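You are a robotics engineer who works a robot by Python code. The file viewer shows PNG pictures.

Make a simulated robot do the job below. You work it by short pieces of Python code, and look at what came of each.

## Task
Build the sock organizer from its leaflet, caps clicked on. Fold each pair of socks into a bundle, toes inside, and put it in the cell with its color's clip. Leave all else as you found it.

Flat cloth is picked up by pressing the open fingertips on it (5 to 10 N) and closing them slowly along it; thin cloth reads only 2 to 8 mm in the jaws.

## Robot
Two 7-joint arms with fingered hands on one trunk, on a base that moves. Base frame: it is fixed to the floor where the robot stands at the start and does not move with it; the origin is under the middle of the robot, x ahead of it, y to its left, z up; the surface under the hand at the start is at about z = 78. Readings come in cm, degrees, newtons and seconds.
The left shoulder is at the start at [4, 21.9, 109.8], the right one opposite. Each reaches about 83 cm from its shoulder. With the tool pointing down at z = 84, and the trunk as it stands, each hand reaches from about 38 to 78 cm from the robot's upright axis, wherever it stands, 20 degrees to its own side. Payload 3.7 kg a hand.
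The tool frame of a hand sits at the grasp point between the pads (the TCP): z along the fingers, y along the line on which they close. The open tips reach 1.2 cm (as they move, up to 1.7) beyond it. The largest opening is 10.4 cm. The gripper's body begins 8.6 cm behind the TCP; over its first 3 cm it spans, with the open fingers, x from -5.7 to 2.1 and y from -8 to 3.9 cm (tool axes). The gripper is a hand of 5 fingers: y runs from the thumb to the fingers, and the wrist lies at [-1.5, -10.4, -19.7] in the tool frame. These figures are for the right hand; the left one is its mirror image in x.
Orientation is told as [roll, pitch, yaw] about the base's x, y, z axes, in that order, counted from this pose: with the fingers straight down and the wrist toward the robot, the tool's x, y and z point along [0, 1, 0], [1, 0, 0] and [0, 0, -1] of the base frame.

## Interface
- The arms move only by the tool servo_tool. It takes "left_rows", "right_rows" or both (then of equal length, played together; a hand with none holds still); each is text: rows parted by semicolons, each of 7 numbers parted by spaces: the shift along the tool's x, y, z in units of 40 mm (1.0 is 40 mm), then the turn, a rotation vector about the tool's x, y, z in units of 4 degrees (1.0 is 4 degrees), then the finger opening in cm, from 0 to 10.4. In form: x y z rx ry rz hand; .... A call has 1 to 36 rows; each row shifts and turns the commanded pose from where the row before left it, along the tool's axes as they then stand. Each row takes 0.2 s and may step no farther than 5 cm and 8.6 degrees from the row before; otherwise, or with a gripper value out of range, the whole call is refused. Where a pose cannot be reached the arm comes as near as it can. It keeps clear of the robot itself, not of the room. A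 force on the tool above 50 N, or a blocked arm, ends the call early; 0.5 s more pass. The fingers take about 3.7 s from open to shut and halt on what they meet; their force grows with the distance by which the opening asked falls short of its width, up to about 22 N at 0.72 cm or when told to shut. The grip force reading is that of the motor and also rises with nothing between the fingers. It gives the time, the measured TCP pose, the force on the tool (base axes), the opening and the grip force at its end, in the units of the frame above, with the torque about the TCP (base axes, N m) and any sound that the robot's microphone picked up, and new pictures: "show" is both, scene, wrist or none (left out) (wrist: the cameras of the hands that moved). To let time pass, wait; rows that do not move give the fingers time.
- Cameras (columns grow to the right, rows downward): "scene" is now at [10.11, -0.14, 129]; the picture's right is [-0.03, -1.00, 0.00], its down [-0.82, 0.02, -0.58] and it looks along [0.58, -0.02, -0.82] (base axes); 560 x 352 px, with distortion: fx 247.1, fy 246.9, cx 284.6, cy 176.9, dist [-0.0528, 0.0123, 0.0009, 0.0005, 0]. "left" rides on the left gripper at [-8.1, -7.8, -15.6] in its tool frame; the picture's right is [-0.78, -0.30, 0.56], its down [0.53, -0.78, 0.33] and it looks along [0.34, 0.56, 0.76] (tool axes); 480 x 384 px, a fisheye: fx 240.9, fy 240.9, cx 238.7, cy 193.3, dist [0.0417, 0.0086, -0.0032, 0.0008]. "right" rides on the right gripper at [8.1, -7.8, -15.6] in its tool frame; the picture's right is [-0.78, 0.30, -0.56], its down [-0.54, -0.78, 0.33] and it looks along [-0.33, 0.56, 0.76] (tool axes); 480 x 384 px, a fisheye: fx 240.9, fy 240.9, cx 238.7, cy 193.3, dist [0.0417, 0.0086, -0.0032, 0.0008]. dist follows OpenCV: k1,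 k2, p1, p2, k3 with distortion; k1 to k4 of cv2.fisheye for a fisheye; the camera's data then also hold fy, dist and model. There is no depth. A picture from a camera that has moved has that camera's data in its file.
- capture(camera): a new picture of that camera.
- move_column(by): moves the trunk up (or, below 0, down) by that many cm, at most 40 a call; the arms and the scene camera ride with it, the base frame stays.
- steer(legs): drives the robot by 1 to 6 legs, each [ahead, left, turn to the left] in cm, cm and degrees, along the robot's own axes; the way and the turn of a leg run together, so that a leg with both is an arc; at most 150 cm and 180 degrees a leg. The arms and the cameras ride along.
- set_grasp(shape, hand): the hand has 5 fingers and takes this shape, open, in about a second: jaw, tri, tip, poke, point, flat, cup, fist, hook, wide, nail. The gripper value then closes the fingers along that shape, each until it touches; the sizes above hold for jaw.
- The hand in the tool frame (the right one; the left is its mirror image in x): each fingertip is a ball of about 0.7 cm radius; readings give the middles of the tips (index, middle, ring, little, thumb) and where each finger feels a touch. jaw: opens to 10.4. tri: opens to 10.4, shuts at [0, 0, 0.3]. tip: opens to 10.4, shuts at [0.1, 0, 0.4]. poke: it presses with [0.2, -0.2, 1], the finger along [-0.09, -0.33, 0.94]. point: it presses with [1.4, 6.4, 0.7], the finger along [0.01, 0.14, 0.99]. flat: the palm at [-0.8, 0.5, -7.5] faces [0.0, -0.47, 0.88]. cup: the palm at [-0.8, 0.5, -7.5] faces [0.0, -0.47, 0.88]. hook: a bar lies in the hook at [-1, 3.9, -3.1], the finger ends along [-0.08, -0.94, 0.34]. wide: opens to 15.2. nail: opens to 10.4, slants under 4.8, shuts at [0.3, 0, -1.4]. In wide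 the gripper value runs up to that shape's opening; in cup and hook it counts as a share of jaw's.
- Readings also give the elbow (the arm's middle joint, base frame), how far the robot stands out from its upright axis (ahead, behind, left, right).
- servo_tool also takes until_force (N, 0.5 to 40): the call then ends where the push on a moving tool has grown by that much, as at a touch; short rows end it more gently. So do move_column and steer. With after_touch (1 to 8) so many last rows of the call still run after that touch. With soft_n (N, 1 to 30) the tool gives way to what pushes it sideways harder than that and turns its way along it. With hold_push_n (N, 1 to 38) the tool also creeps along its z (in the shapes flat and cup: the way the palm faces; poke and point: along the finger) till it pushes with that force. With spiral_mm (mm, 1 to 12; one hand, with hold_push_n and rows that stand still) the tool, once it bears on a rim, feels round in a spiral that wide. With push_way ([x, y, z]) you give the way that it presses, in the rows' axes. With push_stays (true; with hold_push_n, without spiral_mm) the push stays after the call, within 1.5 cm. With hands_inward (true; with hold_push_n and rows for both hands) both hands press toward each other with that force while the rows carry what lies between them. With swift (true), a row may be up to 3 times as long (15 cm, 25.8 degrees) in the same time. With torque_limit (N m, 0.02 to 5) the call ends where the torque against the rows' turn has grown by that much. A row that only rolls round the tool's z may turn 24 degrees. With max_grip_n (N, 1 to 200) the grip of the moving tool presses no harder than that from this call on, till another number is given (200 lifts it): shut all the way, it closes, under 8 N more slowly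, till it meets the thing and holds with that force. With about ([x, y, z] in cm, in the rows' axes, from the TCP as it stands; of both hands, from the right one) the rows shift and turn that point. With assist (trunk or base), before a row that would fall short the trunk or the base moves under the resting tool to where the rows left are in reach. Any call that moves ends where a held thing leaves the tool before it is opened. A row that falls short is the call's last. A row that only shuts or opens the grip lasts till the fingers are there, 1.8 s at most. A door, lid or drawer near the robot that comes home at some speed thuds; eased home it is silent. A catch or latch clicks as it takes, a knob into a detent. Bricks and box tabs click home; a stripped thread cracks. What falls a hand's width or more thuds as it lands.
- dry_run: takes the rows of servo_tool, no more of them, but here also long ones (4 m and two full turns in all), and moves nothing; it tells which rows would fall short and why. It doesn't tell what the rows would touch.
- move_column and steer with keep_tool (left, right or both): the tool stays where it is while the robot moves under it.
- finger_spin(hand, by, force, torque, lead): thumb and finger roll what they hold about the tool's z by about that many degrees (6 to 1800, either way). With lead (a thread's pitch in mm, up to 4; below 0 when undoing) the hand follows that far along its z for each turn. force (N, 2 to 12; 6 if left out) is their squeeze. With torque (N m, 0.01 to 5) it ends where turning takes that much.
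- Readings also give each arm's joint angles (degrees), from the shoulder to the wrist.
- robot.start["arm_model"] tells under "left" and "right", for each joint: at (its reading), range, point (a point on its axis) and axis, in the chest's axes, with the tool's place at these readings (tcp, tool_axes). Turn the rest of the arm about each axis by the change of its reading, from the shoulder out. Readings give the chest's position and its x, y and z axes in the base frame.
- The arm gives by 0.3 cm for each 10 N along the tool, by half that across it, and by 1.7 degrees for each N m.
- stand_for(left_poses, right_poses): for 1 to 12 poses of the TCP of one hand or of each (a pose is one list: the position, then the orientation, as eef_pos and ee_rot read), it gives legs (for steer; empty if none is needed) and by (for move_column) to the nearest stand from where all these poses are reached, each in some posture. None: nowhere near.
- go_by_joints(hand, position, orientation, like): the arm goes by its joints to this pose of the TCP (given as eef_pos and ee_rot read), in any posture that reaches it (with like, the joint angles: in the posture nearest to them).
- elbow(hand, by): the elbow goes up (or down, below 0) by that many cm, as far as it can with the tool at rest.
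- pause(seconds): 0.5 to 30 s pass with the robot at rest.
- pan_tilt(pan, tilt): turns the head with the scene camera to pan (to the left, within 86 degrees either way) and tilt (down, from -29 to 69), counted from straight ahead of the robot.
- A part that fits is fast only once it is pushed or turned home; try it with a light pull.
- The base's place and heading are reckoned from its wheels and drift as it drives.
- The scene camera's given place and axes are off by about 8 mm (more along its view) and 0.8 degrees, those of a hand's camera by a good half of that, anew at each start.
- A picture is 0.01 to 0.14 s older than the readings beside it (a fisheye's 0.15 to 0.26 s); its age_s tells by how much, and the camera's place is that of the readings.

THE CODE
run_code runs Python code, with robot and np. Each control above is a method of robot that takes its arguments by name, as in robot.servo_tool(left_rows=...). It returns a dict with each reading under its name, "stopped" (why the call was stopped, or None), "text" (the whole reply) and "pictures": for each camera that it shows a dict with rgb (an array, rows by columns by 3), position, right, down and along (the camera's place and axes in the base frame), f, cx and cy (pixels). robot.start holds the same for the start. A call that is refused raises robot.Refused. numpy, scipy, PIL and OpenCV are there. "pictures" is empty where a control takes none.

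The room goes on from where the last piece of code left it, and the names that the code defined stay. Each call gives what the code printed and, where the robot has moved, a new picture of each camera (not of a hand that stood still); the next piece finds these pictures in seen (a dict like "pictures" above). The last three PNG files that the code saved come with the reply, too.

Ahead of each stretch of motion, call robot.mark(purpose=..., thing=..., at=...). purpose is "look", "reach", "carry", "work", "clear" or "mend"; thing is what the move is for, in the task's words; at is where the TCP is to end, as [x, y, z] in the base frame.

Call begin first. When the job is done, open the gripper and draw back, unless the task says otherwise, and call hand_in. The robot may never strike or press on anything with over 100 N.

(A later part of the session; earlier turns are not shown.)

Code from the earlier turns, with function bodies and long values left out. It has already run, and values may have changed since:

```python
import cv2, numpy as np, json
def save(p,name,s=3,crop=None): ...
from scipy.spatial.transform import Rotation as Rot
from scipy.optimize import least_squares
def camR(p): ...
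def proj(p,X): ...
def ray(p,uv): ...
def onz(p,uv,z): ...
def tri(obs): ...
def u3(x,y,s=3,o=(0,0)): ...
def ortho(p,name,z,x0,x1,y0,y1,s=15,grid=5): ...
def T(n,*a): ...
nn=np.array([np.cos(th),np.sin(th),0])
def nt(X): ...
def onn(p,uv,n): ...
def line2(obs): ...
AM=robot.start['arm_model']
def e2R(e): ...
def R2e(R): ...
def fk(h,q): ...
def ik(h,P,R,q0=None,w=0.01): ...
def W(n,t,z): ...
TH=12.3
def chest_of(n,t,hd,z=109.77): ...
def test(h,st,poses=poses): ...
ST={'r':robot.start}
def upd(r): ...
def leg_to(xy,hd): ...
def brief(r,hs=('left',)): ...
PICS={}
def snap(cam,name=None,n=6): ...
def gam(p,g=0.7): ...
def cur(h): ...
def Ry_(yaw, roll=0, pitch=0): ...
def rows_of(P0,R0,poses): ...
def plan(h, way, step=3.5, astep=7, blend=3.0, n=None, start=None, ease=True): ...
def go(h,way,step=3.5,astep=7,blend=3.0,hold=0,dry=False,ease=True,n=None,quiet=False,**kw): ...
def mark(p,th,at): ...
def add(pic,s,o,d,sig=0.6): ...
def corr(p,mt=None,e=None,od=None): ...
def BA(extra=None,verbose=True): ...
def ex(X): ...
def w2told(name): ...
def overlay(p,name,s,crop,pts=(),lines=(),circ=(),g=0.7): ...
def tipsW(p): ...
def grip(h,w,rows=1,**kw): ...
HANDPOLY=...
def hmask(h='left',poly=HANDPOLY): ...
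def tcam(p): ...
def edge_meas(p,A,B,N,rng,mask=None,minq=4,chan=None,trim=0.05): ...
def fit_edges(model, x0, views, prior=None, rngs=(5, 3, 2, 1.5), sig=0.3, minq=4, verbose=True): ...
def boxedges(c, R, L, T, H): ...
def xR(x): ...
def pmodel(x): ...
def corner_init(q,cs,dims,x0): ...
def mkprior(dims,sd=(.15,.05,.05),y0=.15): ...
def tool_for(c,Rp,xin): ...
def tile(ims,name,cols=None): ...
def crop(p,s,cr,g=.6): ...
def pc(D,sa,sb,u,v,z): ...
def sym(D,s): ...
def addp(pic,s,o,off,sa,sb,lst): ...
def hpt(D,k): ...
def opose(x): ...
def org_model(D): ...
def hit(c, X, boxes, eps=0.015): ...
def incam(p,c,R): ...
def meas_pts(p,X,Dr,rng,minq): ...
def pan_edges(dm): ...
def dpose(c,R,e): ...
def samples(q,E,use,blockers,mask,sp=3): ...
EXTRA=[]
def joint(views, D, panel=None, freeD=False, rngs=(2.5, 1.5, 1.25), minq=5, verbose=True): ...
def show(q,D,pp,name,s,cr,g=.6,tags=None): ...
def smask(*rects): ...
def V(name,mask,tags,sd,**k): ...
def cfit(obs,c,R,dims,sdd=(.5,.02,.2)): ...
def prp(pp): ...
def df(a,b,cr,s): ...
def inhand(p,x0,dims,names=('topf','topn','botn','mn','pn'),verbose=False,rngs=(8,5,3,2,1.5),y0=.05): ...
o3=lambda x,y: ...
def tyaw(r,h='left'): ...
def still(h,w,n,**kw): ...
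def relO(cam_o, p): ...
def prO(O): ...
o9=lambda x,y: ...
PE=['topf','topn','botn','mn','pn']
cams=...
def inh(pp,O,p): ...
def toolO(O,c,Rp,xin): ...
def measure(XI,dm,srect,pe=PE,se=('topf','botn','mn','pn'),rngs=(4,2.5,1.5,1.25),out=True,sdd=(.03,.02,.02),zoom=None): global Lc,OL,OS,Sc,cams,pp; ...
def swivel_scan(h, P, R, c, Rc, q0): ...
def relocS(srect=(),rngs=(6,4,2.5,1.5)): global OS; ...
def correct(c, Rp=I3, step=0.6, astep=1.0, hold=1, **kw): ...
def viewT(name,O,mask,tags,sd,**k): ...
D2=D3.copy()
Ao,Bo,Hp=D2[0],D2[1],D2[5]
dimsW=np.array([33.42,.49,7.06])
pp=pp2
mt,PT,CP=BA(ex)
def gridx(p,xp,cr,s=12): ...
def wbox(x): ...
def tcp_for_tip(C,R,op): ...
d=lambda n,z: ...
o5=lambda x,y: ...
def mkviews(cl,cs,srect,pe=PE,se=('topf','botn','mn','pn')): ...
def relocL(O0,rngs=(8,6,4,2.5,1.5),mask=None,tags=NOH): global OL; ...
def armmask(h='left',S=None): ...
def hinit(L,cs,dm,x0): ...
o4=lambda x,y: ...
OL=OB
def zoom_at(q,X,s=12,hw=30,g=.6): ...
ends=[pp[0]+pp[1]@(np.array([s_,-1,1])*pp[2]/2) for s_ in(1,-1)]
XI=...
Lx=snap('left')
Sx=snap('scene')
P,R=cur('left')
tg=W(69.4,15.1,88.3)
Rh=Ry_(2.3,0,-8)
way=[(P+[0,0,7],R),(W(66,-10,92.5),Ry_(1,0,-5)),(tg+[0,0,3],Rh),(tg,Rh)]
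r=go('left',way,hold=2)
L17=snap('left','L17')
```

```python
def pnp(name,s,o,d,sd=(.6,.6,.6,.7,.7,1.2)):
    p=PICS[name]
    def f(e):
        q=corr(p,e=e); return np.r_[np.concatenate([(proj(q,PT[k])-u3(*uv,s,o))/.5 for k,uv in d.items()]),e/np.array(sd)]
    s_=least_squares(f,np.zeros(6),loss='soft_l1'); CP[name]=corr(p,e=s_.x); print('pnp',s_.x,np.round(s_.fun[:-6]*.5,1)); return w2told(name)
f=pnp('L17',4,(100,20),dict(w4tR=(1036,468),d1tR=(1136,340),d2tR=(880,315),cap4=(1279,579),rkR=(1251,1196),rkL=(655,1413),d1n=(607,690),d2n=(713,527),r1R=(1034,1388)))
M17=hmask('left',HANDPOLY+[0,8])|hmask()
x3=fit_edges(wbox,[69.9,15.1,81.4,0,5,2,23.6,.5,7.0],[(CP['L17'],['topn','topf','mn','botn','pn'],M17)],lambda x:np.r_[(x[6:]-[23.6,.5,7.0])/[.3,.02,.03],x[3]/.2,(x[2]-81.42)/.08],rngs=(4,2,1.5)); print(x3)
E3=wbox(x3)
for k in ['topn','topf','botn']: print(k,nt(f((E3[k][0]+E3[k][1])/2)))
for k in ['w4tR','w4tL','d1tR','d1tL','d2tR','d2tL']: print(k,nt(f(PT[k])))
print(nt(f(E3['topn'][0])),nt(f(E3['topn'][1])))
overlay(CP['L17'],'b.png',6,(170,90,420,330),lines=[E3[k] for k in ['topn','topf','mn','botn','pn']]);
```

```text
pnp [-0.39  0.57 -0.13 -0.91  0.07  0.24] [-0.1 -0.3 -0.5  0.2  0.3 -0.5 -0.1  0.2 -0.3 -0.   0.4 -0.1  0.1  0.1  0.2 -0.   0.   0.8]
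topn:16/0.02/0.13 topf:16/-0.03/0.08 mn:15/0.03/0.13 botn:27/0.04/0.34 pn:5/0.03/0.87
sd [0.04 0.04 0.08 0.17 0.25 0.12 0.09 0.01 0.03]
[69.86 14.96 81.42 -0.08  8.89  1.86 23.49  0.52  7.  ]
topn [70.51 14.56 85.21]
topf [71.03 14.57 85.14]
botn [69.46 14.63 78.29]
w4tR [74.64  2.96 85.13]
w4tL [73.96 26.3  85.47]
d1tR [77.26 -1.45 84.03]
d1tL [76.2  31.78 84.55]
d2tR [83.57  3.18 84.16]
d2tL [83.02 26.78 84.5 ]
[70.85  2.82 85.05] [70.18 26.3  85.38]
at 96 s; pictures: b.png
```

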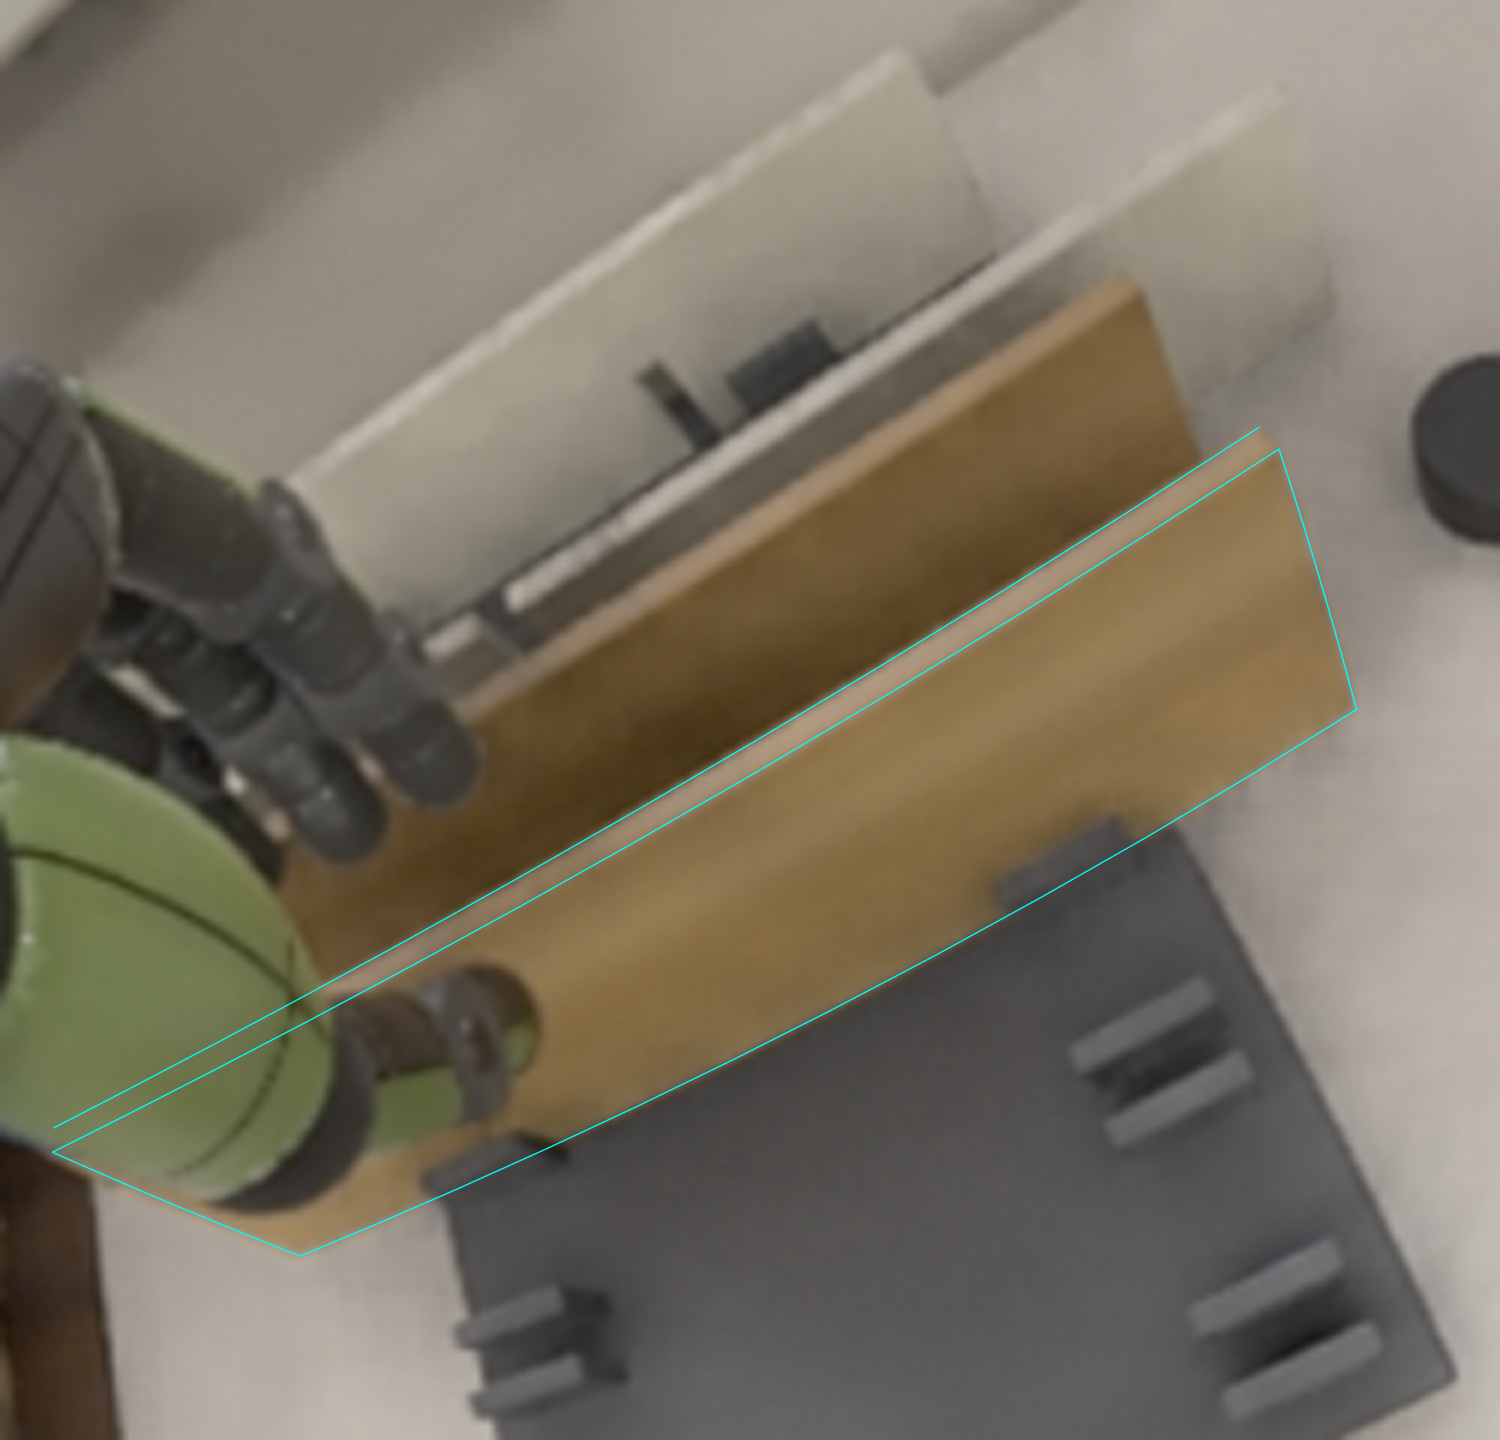

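```python
Rh=Ry_(1.6,0,-6); G=W(69.65,14.5,83.15)
mark('reach','short wall',G)
r=go('left',[(W(70.15,14.5,86.6),Rh),(W(70.15,14.5,84.9),Rh),(G,Rh)],step=.8,blend=.4,until_force=5)
if not r['stopped']:
    r=grip('left',0,3,max_grip_n=10)
    P,R=cur('left'); mark('carry','short wall',P+[0,0,4])
    r=go('left',[(P+[0,0,4]-nn*.3,Ry_(1.6,0,0))],step=1,hold=3,until_force=6); print(r['left_fingertips'],tyaw(r))
L18=snap('left','L18'); save(gam(L18),'a.png',4,(100,20,480,384))
```

```text
t 98.4 stopped None base [16.84, -33.47, -17.6] chest z 112.86
left pos [64.96, 28.91, 83.14] nt [69.63 14.41 83.14] rot [-0.2, -6.3, 13.8] F [-0.7, -0.4, -0.2] M [0.07, -0.1, 0.05] w 2.09 gf 0.2 q [64.1, 110.4, -99.7, 80.6, 116.4, -15.4, -12.4] elb [28.8, 17.79, 116.6]
  | left joints allow a turn about the tool's z of: [60.0, 0.0]
t 99.9 stopped None base [16.84, -33.47, -17.6] chest z 112.86
left pos [64.93, 28.94, 83.12] nt [69.6  14.44 83.12] rot [0.0, -6.1, 13.6] F [-1.3, -0.7, 0.0] M [0.14, 0.02, -0.06] w 0.11 gf 9.2 q [64.3, 110.4, -99.8, 80.6, 116.5, -15.7, -12.8] elb [28.8, 17.79, 116.6]
  | left_mean force: [-0.72, -0.49, -0.09]
  | left_touch: [[-0.68, 0.18, 0.27], [1.06, 0.2, 0.36], [2.75, 0.25, 0.07], [4.24, 0.22, -1.22], [0.0, -0.41, 0.4]]
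  | right_mean force: [0.03, -0.09, 0.06]
  | left joints allow a turn about the tool's z of: [60.0, 0.0]
  tips [[-0.63, 0.73, 0.41], [1.2, 0.78, 0.31], [2.84, 0.68, 0.09], [4.28, 0.77, -1.23], [-0.01, -1.01, 0.29]]
t 102.5 stopped None base [16.84, -33.47, -17.6] chest z 112.86
left pos [64.67, 28.9, 87.15] nt [69.34 14.46 87.15] rot [-0.4, -0.1, 14.1] F [-0.3, -0.2, -0.9] M [0.04, -0.08, 0.03] w 0.14 gf 10.3 q [58.9, 111.7, -87.2, 79.5, 112.2, -29.7, -7.4] elb [28.8, 17.58, 118.11]
  | left_mean force: [-0.26, -0.31, -0.96]
  | left_touch: [[-0.62, 0.52, 0.4], [1.03, 0.22, 0.44], [2.65, 0.06, 0.03], -, [0.12, -0.19, 0.27]]
  | right_mean force: [0.05, -0.08, 0.01]
  | left joints allow a turn about the tool's z of: [60.0, 0.0]
[[-0.55, 0.9, 0.36], [1.09, 0.76, 0.44], [2.71, 0.43, -0.01], [4.3, 0.55, -1.3], [0.0, -0.86, 0.29]] -8.0
at 103 s; pictures: scene, left, a.png
```

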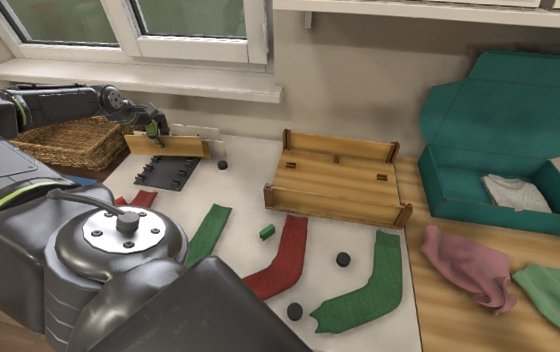

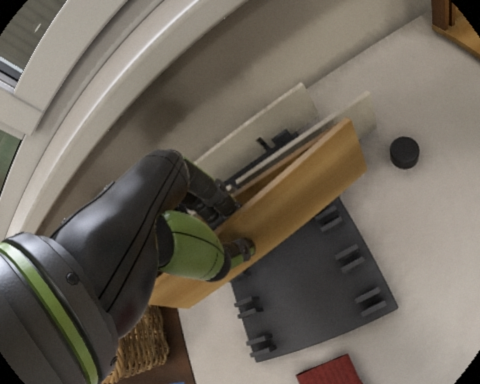

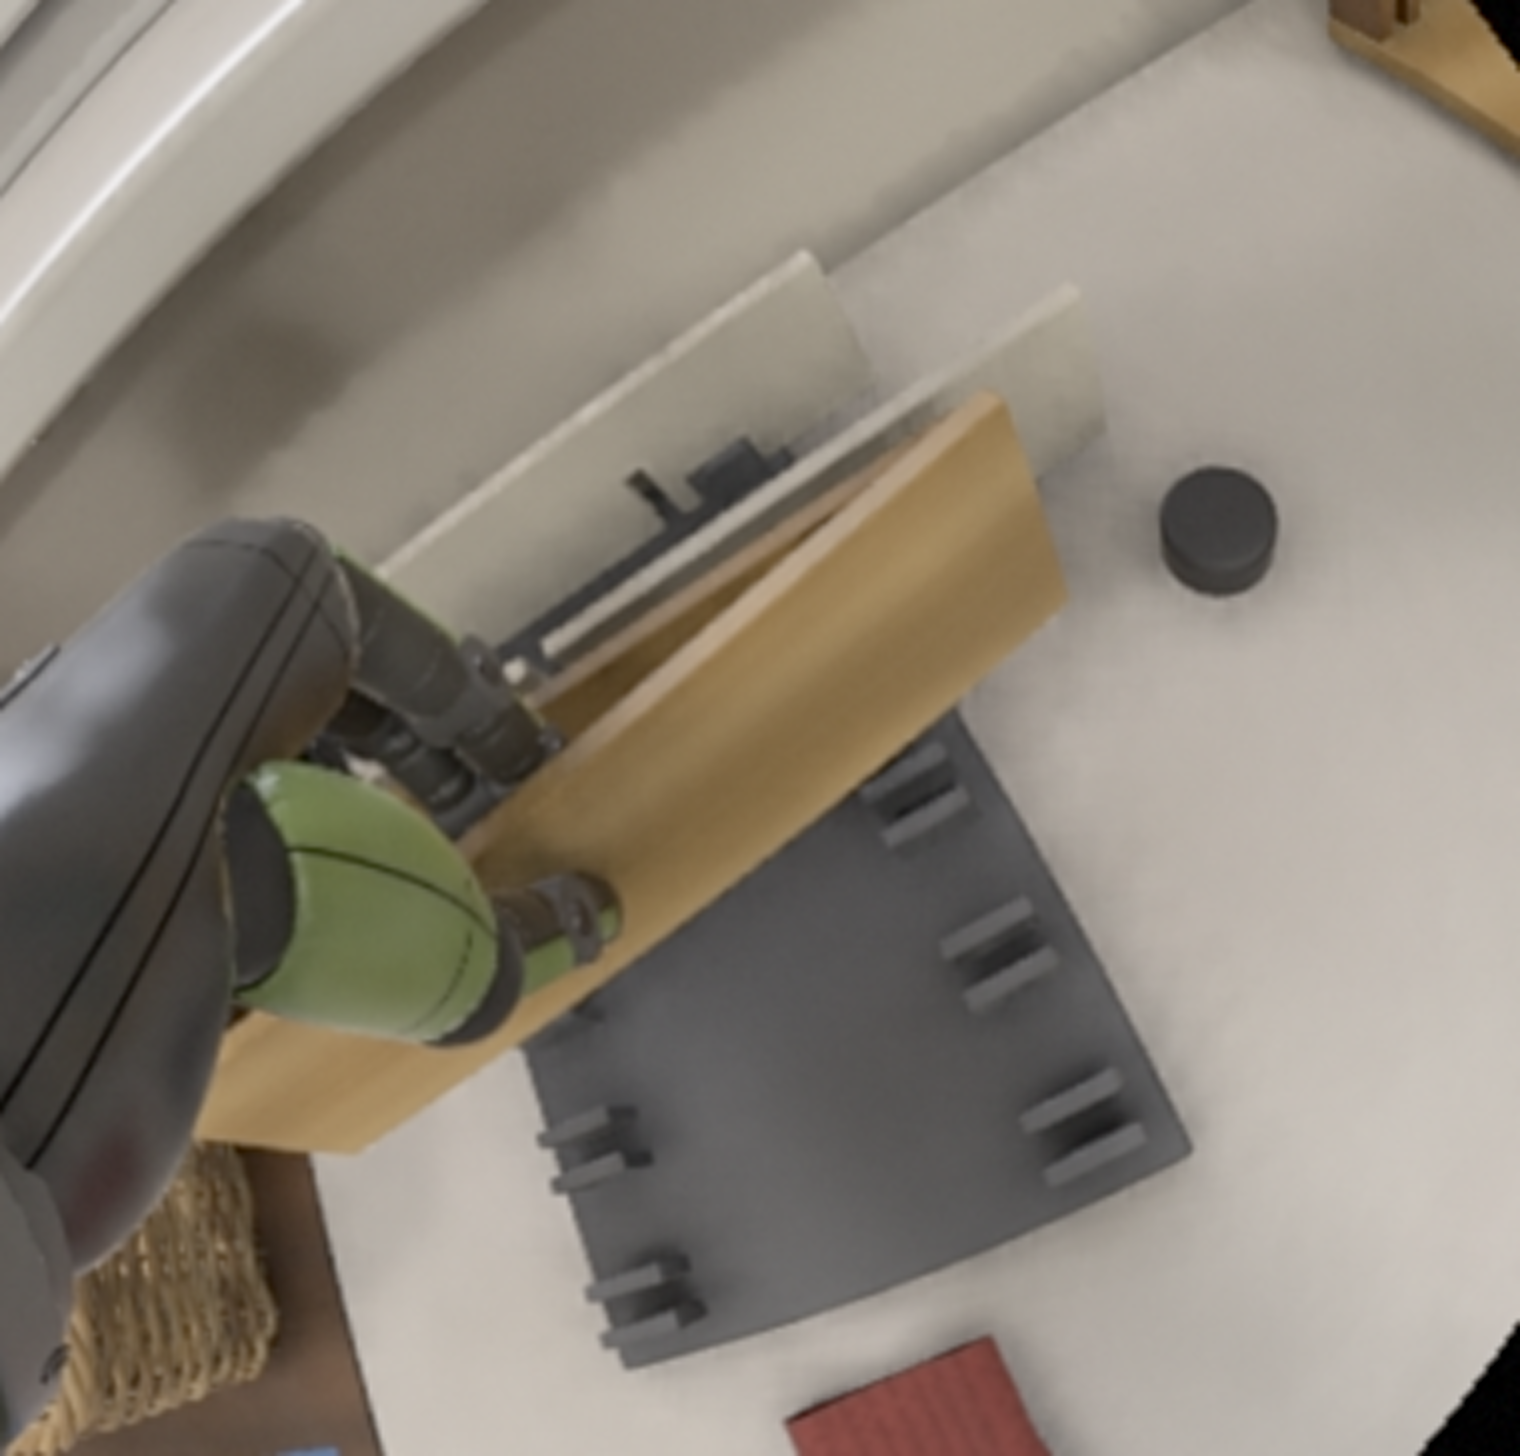

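```python
print(XI)
L=PICS['L18']; save(gam(L,.7),'a.png',3)
S=snap('scene'); save(gam(S,.9),'b.png',3)
```

```text
[-0.18  0.29  1.64  1.4   4.74 -3.01]
at 103 s; pictures: a.png, b.png
```

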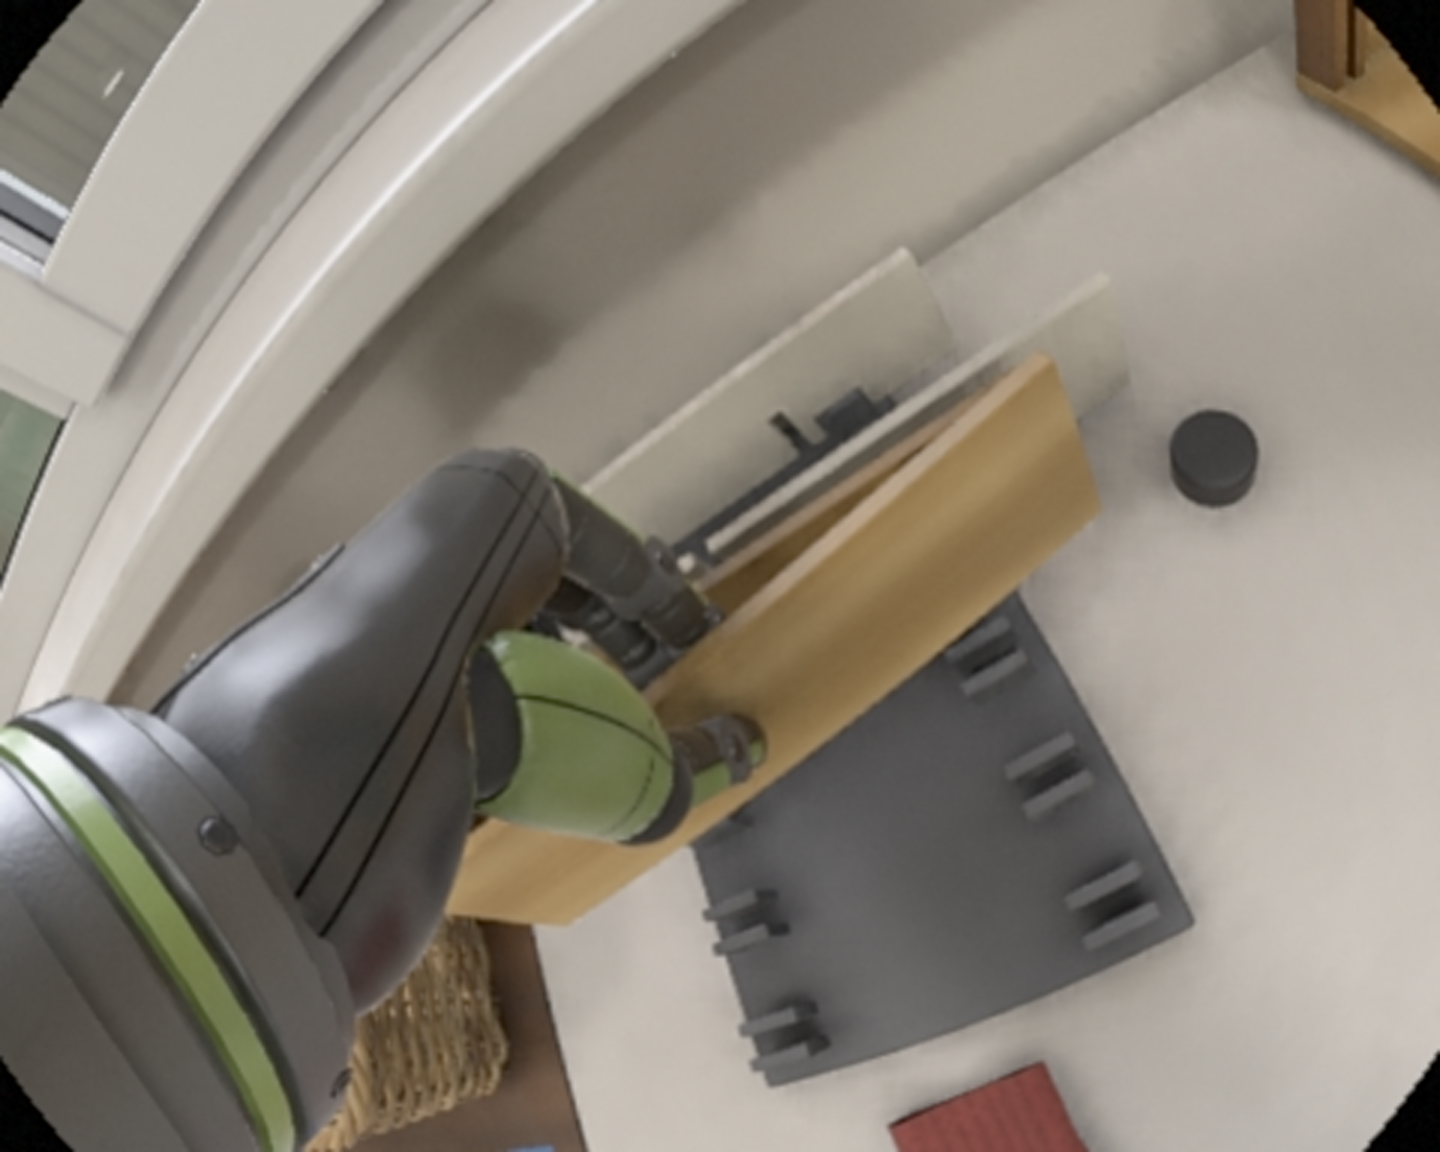

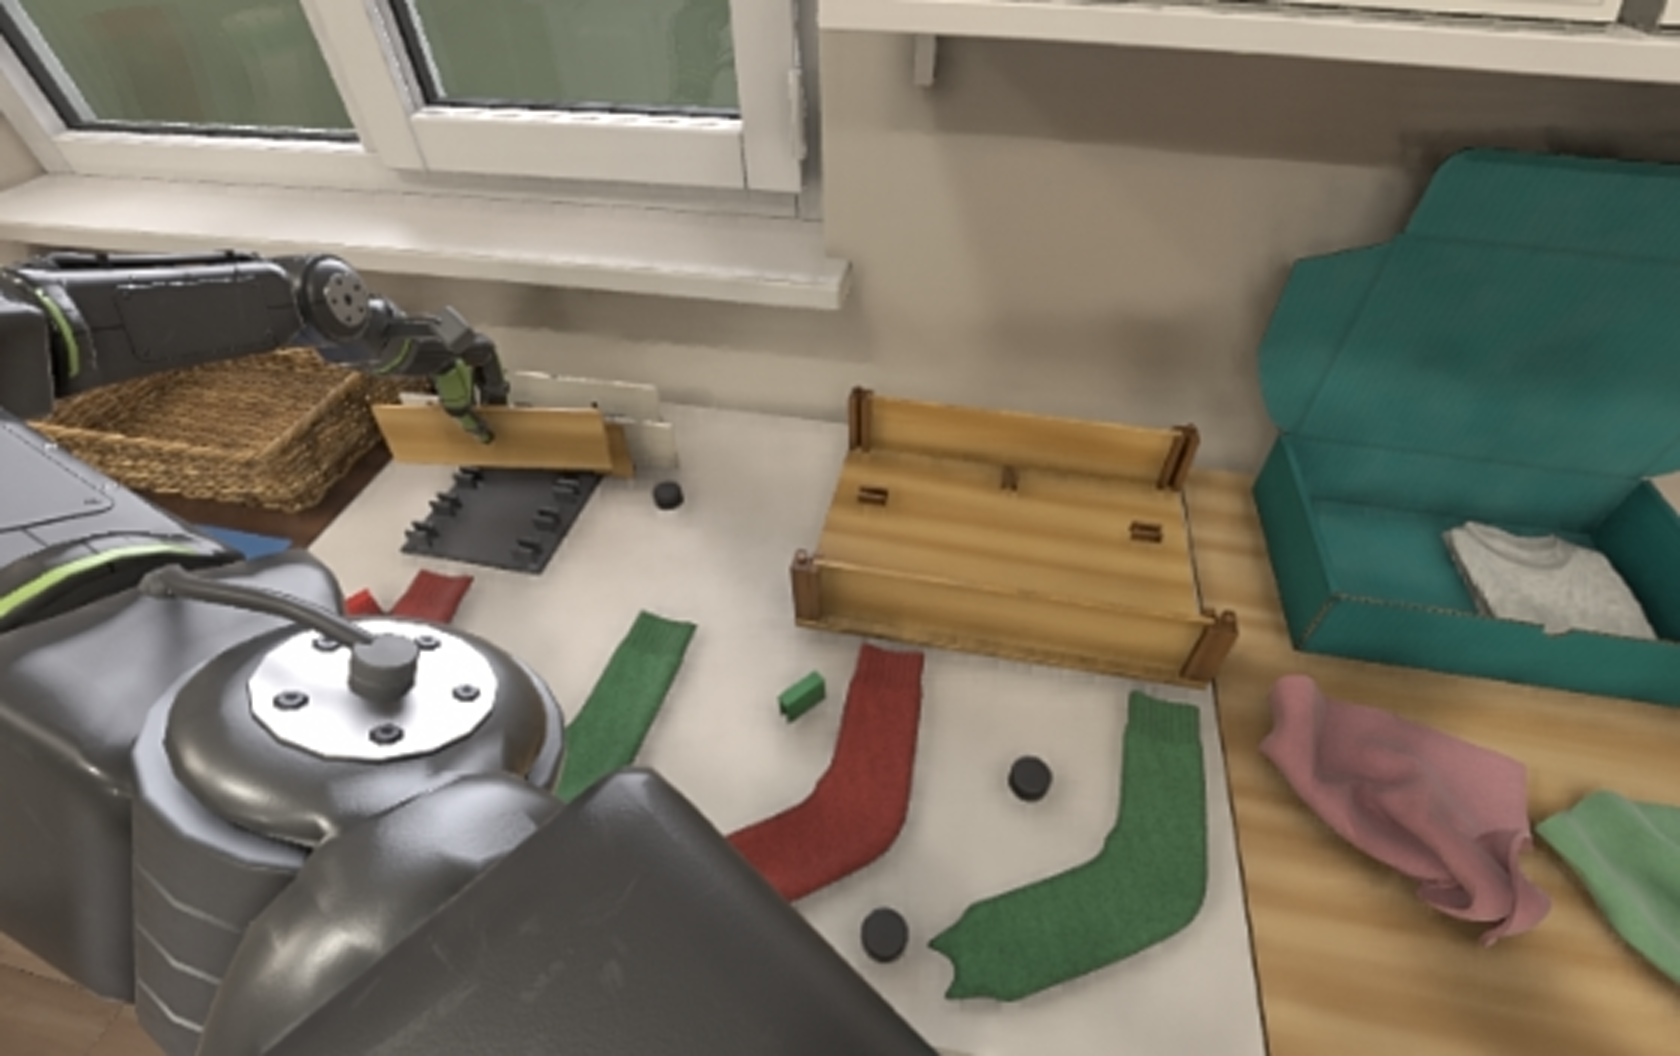

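```python
L=PICS['L18']
dimsS=np.array([23.76,.49,7.06])
cs=[((-1,-1,-1),o4(1003,402)),((-1,1,-1),o4(985,390)),((-1,-1,1),o4(1067,598)),((1,-1,1),o4(357,1155))]
XI=hinit(L,cs,dimsS,[0,.2,1.4,0,0,-8])
x=fit_edges(pmodel,np.r_[XI,dimsS],[(tcam(L),PE,hmask())],lambda x:np.r_[(x[6:]-dimsS)/[.02,.02,.02],(x[:6]-XI)/[.3,.1,.2,2,2,2]],rngs=(5,3,2))
print(x); XI=x[:6]
q=tcam(L); E=pmodel(x); overlay(q,'a.png',4,(100,60,420,340),lines=[E[k] for k in E])
Rp_R=Rot.from_euler('z',90,degrees=True).as_matrix()  # panel x->+b, y->-a
print(Rp_R)
for z in (-13,-11.2,-3.53):
    P,R=toolO(OL,(-Ao,0,z),Rp_R,XI); print(nt(P),R2e(R)-[0,0,TH])
r=ST['r']; print(r['text'])
```

```text
init [ 0.38  0.05  1.21  2.34 -0.19 -8.88] [ 0.2  0.7 -0.3 -0.   0.7 -0.8 -0.4  0.5 -0.6]
topf:12/-0.05/0.17 topn:12/0.07/0.18 botn:28/0.06/0.16 mn:17/0.01/0.18 pn:11/-0.00/0.27
sd [0.02 0.02 0.04 0.22 0.25 0.14 0.02 0.01 0.02]
[ 0.22  0.32  1.41  5.49  1.56 -9.37 23.75  0.51  7.07]
[[ 0. -1.  0.]
 [ 1.  0.  0.]
 [ 0.  0.  1.]]
[ 73.19 -54.73  93.27] [ -1.07  -5.38 -97.88]
[ 73.2  -54.72  91.47] [ -1.07  -5.38 -97.88]
[ 73.2  -54.69  83.8 ] [ -1.07  -5.38 -97.88]
t: 102.5
left_eef_pos: [64.67, 28.9, 87.15]
left_ee_rot: [-0.4, -0.1, 14.1]
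left_wrist_force: [-0.3, -0.2, -0.9]
left_mean force: [-0.26, -0.31, -0.96]
left_moment: [0.04, -0.08, 0.03]
left_grip_width: 0.14
left_grasp_force: 10.3
left_shape: jaw
left_fingertips: [[-0.55, 0.9, 0.36], [1.09, 0.76, 0.44], [2.71, 0.43, -0.01], [4.3, 0.55, -1.3], [0.0, -0.86, 0.29]]
left_touch: [[-0.62, 0.52, 0.4], [1.03, 0.22, 0.44], [2.65, 0.06, 0.03], -, [0.12, -0.19, 0.27]]
left_joint angles: [58.9, 111.7, -87.2, 79.5, 112.2, -29.7, -7.4]
left_elbow: [28.8, 17.58, 118.11]
right_eef_pos: [63.7, -64.28, 105.42]
right_ee_rot: [-0.2, 0.6, -17.6]
right_wrist_force: [0.1, -0.2, 0.0]
right_mean force: [0.05, -0.08, 0.01]
right_moment: [0.02, 0.02, 0.01]
right_grip_width: 10.37
right_grasp_force: 0.0
right_shape: jaw
right_fingertips: [[0.57, 5.78, 0.19], [-1.09, 5.91, 0.43], [-2.82, 5.88, -0.04], [-4.28, 5.7, -1.89], [0.03, -5.94, 0.25]]
right_joint angles: [83.4, 36.2, -57.2, 102.2, -122.4, 100.0, -126.9]
right_elbow: [34.49, -80.13, 111.0]
left joints allow a turn about the tool's z of: [60.0, 0.0]
trunk travel left (down, up): [-36.7, 10.5]
robot x, y, heading: [16.84, -33.47, -17.6]
stands out: [61.0, 36.0, 80.0, 47.0]
chest position: [17.39, -33.24, 112.86]
chest axes: [[0.9535, -0.3013, -0.0007], [0.3013, 0.9535, -0.002], [0.0013, 0.0017, 1.0]]
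head pan, tilt: [42.0, 46.1]
at 103 s; pictures: a.png
```

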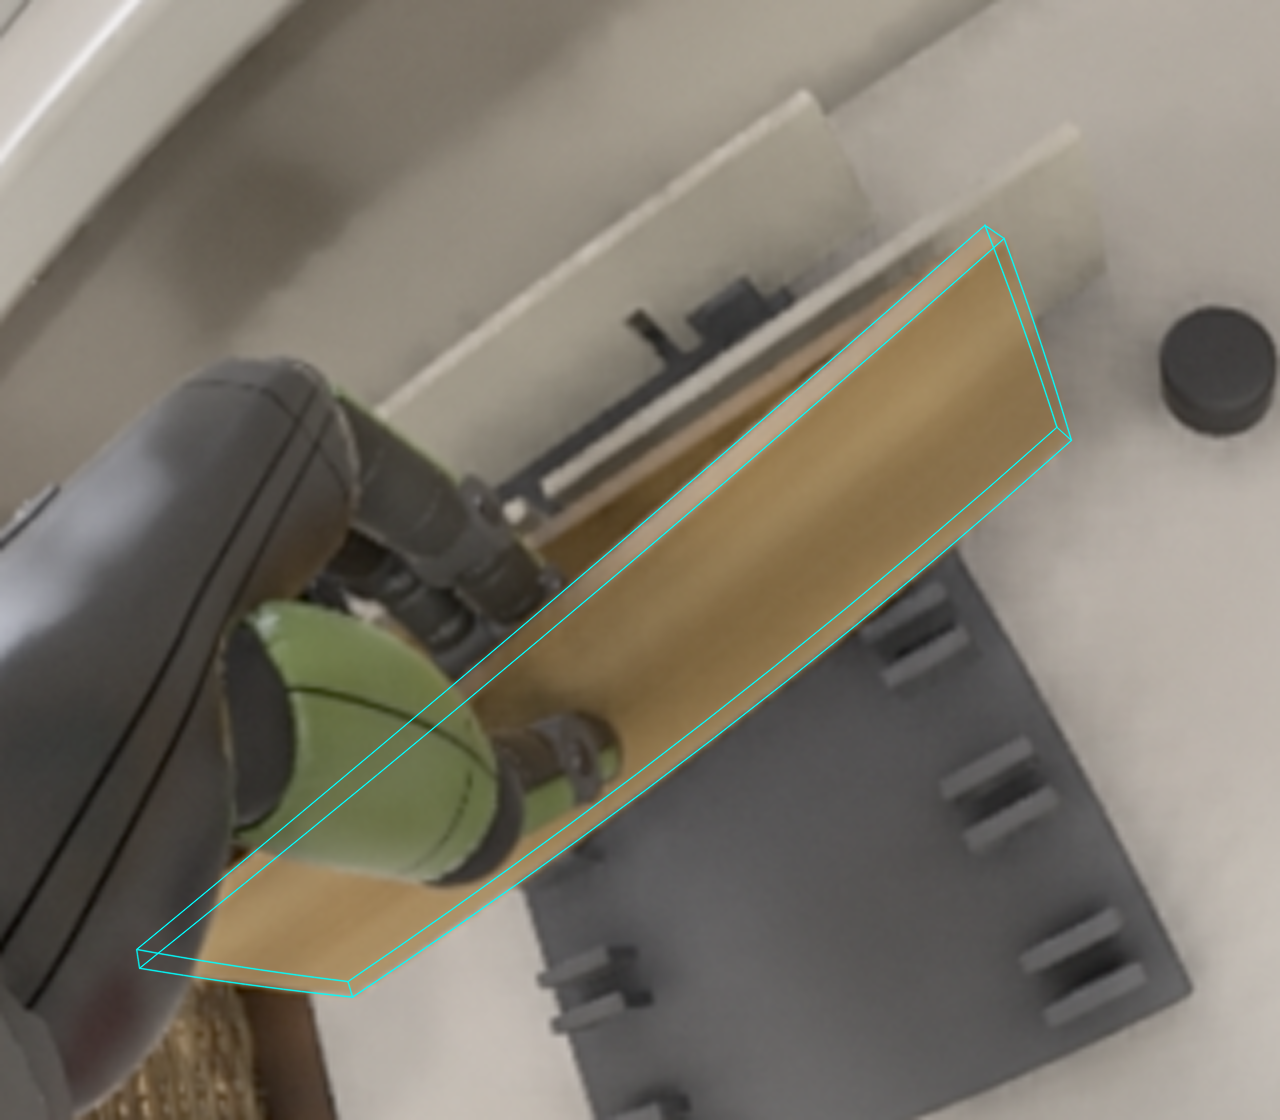

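```python
def trace(h,way,cz=None,every=3,q0=None,step=3.5,astep=7,blend=3.0,start=None,c=None,Rc=None):
    r=ST['r']; c=np.array(r['chest position']) if c is None else np.array(c); Rc=np.array(r['chest axes']).T if Rc is None else Rc
    if cz: c[2]=cz
    q=np.array(r[h+'_joint angles'] if q0 is None else q0); (P0,R0),ps=plan(h,way,step,astep,blend,start=start); rg=np.array(AM[h]['range'])
    for i,(P,R,g) in enumerate(ps):
        q,e=ik(h,Rc.T@(P-c),Rc.T@R,q,w=.02)
        if i%every==0 or i==len(ps)-1: print(i,nt(P).round(0),np.round(q).astype(int),'err %.2f'%e,'mg %.0f'%np.minimum(q-rg[:,0],rg[:,1]-q).min())
    return q
print(AM['left']['range'])
P0,R0=cur('left'); print(nt(P0))
Pe,Re=toolO(OL,(-Ao,0,-12.4),Rp_R,XI)
Pd,_=toolO(OL,(-Ao,0,-3.53),Rp_R,XI)
way=[(W(67.5,12,93),Ry_(0)),(W(64,-20,95.5),Ry_(-45,0,-3)),(W(70,-47,95),Ry_(-90,-1,-5)),(Pe,Re)]
trace('left',way+[(Pd,Re)])
go('left',way,dry=True); go('left',way+[(Pd,Re)],dry=True,step=4.5,astep=8.5)
```

```text
[[-66.0, 170.0], [-23.0, 147.0], [-147.0, 147.0], [2.0, 144.0], [-164.0, 164.0], [-115.0, 115.0], [-172.0, 172.0]]
[69.34 14.46 87.15]
0 [69. 14. 88.] [ 58 113 -85  81 111 -31  -6] err 0.01 mg 34
3 [67.  8. 93.] [ 55 120 -76  95 106 -35  -1] err 0.01 mg 27
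6 [66. -2. 94.] [ 55 119 -70 108 102 -36   1] err 0.01 mg 28
9 [ 65. -12.  95.] [ 54 113 -63 116  97 -39   3] err 0.01 mg 28
12 [ 64. -22.  95.] [ 54  99 -55 119  92 -47   4] err 0.01 mg 25
15 [ 67. -32.  95.] [ 60  77 -52 108  91 -59  -6] err 0.02 mg 36
18 [ 69. -41.  95.] [ 67  56 -55  91  93 -67 -23] err 0.02 mg 48
21 [ 72. -51.  94.] [ 73  35 -57  64  96 -73 -43] err 0.04 mg 42
24 [ 73. -55.  87.] [ 72  23 -57  43  96 -71 -59] err 0.01 mg 41
26 [ 73. -55.  84.] [ 69  22 -57  40  97 -69 -63] err 0.01 mg 38
24 every row is in reach
left fingertips at the last pose, as now bent (base frame): [[82.7, -38.9, 92.1], [84.3, -38.7, 92.1], [86.0, -38.2, 92.4], [87.5, -38.0, 93.7], [83.1, -37.2, 92.0]]
21 every row is in reach
left fingertips at the last pose, as now bent (base frame): [[82.7, -38.8, 83.2], [84.3, -38.6, 83.2], [86.0, -38.1, 83.5], [87.5, -37.9, 84.8], [83.1, -37.1, 83.2]]
at 103 s; pictures: scene
```

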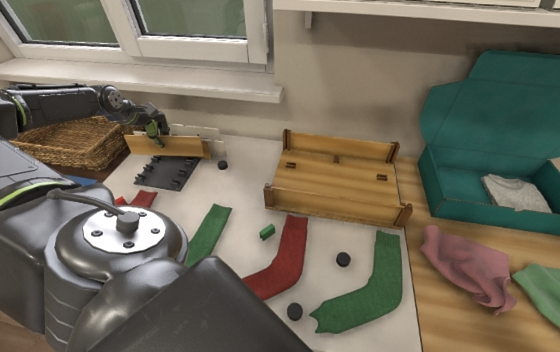

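```python
mark('carry','short wall',Pd)
Pe,Re=toolO(OL,(-Ao,0,-12.7),Rp_R,XI)
way=[(W(68,13,93.5),Ry_(0)),(W(64,-20,96),Ry_(-45,0,-3)),(W(70,-47,95.5),Ry_(-90,-1,-5)),(Pe,Re)]
r=go('left',way,hold=1)
L=snap('left','L19'); S=snap('scene','S19'); save(gam(L,.7),'a.png',3); save(gam(S,.9),'b.png',3)
```

```text
t 108.4 stopped None base [16.84, -33.47, -17.6] chest z 112.94
left pos [83.13, -37.86, 92.69] nt [ 73.16 -54.7   92.69] rot [-1.3, -5.3, -85.5] F [-0.5, 0.0, -0.4] M [0.03, -0.08, 0.06] w 0.11 gf 10.1 q [74.8, 24.6, -52.8, 48.0, 92.7, -76.6, -52.6] elb [58.69, -11.2, 106.39]
  | left_touch: [[-0.69, 0.56, 0.39], [0.94, 0.19, 0.33], [2.56, 0.08, -0.04], -, [0.13, -0.24, 0.31]]
  | left joints allow a turn about the tool's z of: [20.0, -160.0]
at 108 s; pictures: scene, left, a.png, b.png
```

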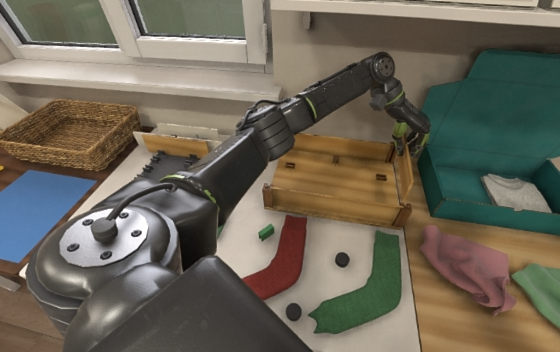

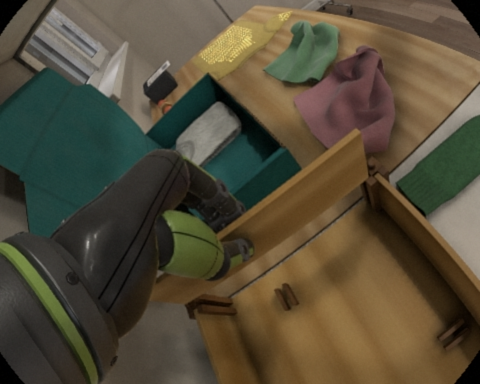

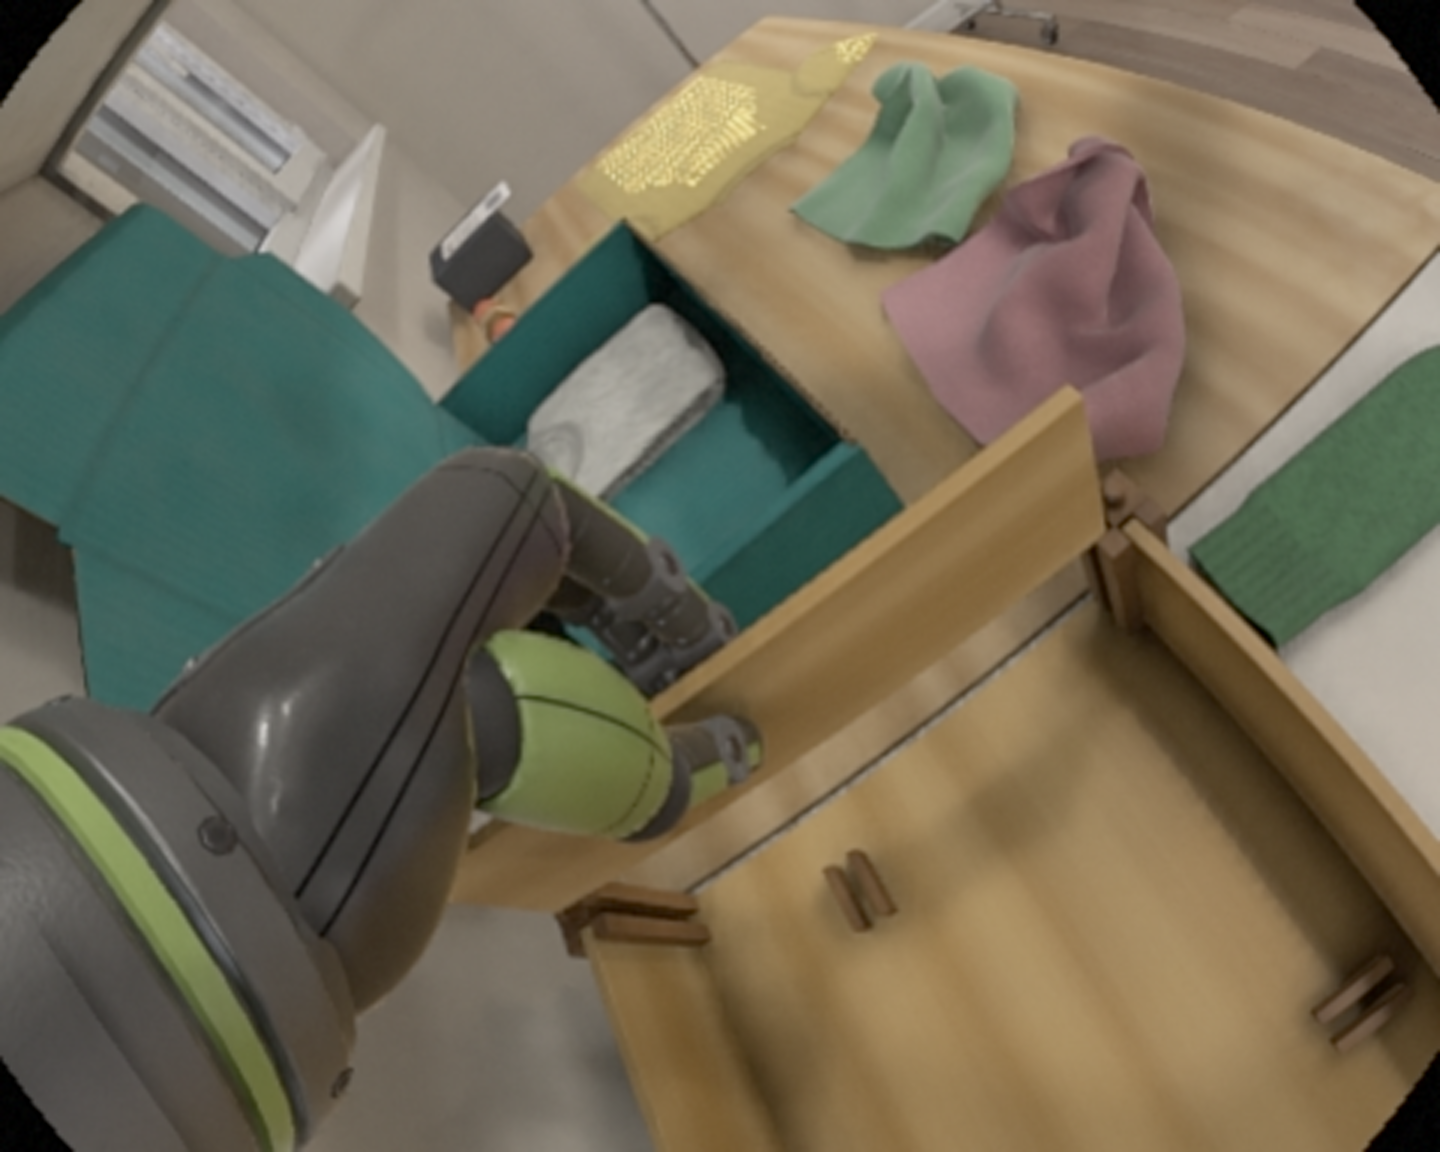

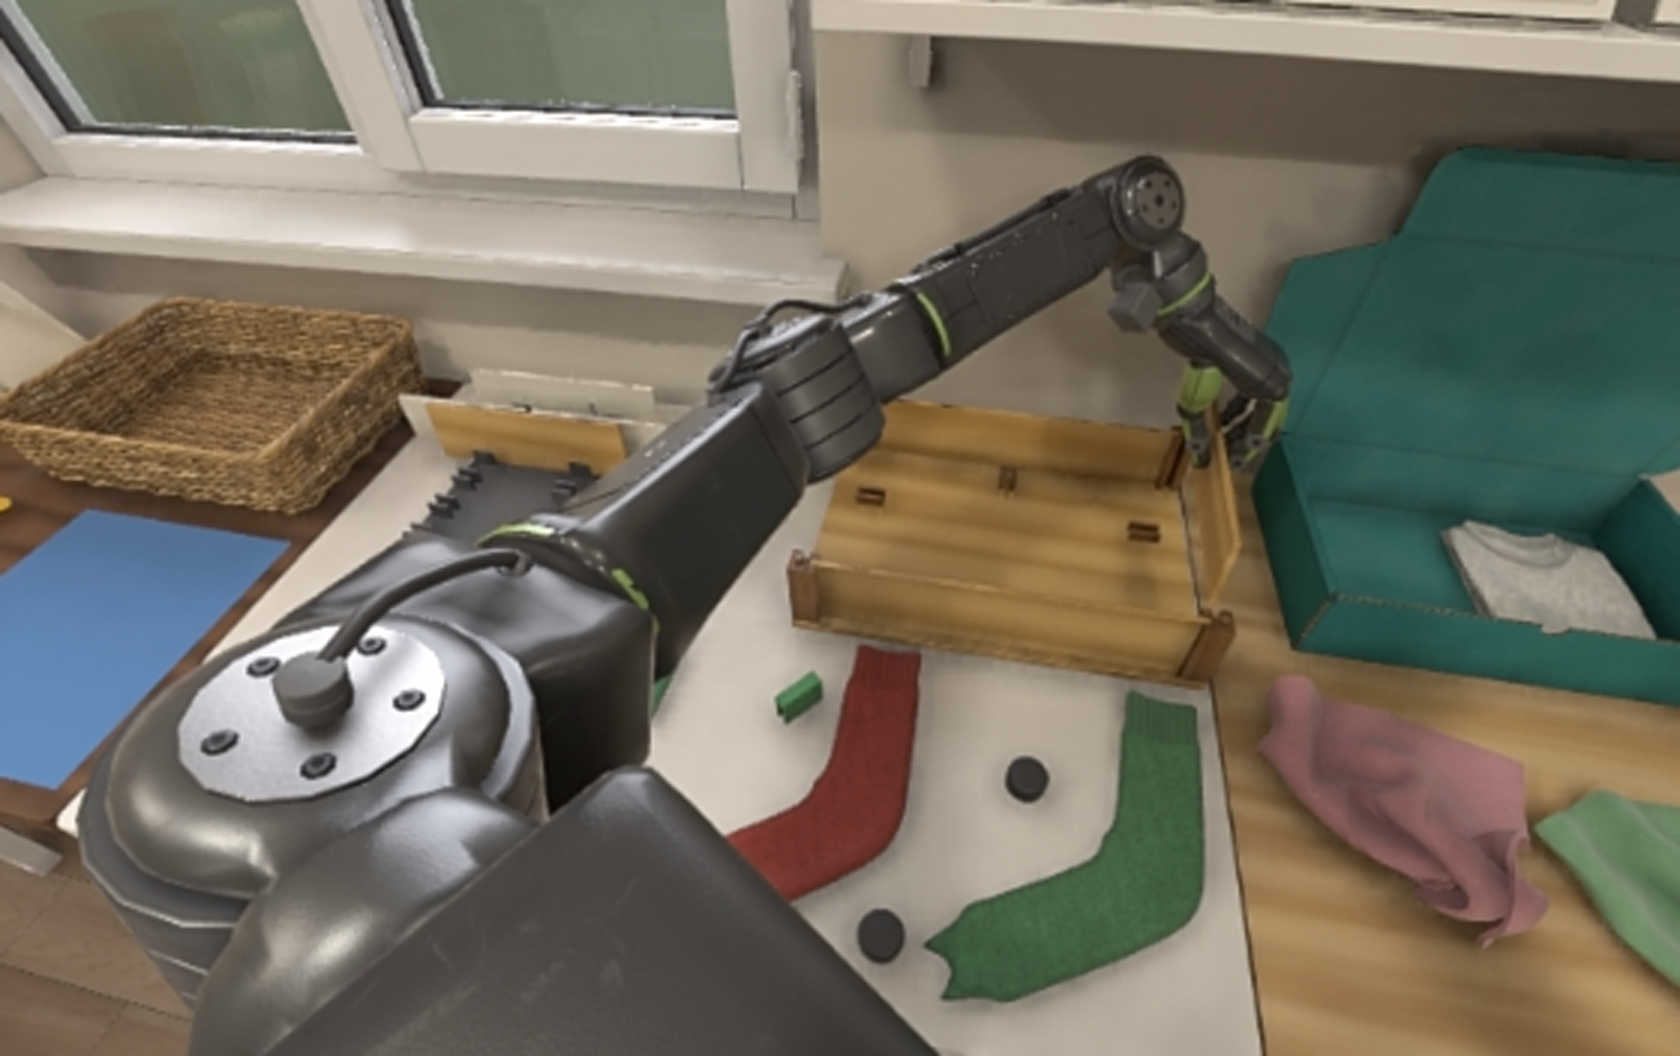

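```python
L=PICS['L19']
cs=[((-1,-1,-1),u3(1083,400)),((-1,1,-1),u3(1068,385)),((-1,-1,1),u3(1105,535)),((1,-1,1),u3(556,910))]
XI=hinit(L,cs,dimsS,XI)
x=fit_edges(pmodel,np.r_[XI,dimsS],[(tcam(L),PE,hmask())],lambda x:np.r_[(x[6:]-dimsS)/[.02,.02,.02],(x[:6]-XI)/[.3,.1,.2,3,2,2]],rngs=(4,3,2))
print(x); XI=x[:6]
q=tcam(L); E=pmodel(x); im1=overlay(q,None,4,(120,100,420,340),lines=[E[k] for k in E])
S,cS=relocS(srect=[(385,100,440,205)])
L_,cL=relocL(OL)
im2=show(cL,D2,None,None,4,(150,120,480,384))
tile([im1],'a.png'); tile([im2],'b.png'); show(cS,D2,None,'c.png',7,(255,110,440,240),g=.9);
```

```text
init [ 0.43  0.11  1.61  0.47  2.61 -6.15] [-0.3  0.   0.1  0.8  0.9 -1.1 -0.5  0.6 -0.7]
topf:13/-0.12/0.25 topn:15/0.04/0.07 botn:21/-0.00/0.15 mn:15/0.04/0.21 pn:10/0.05/0.19
sd [0.03 0.03 0.05 0.18 0.29 0.15 0.02 0.01 0.02]
[ 0.26  0.38  1.96  1.83  4.29 -7.13 23.76  0.57  7.06]
v0o n83 rms0.25
view shifts [[0.05, 0.0, -0.06, 0.01, 0.02, -0.02]]
org [ 72.85 -38.06  78.49] [0.07 0.41 1.61]
v0o n139 rms0.30
view shifts [[-0.58, -0.25, 0.35, -1.0, -1.69, -0.18]]
org [ 72.67 -38.55  78.6 ] [-1.49 -1.07  1.64]
at 108 s; pictures: a.png, b.png, c.png
```

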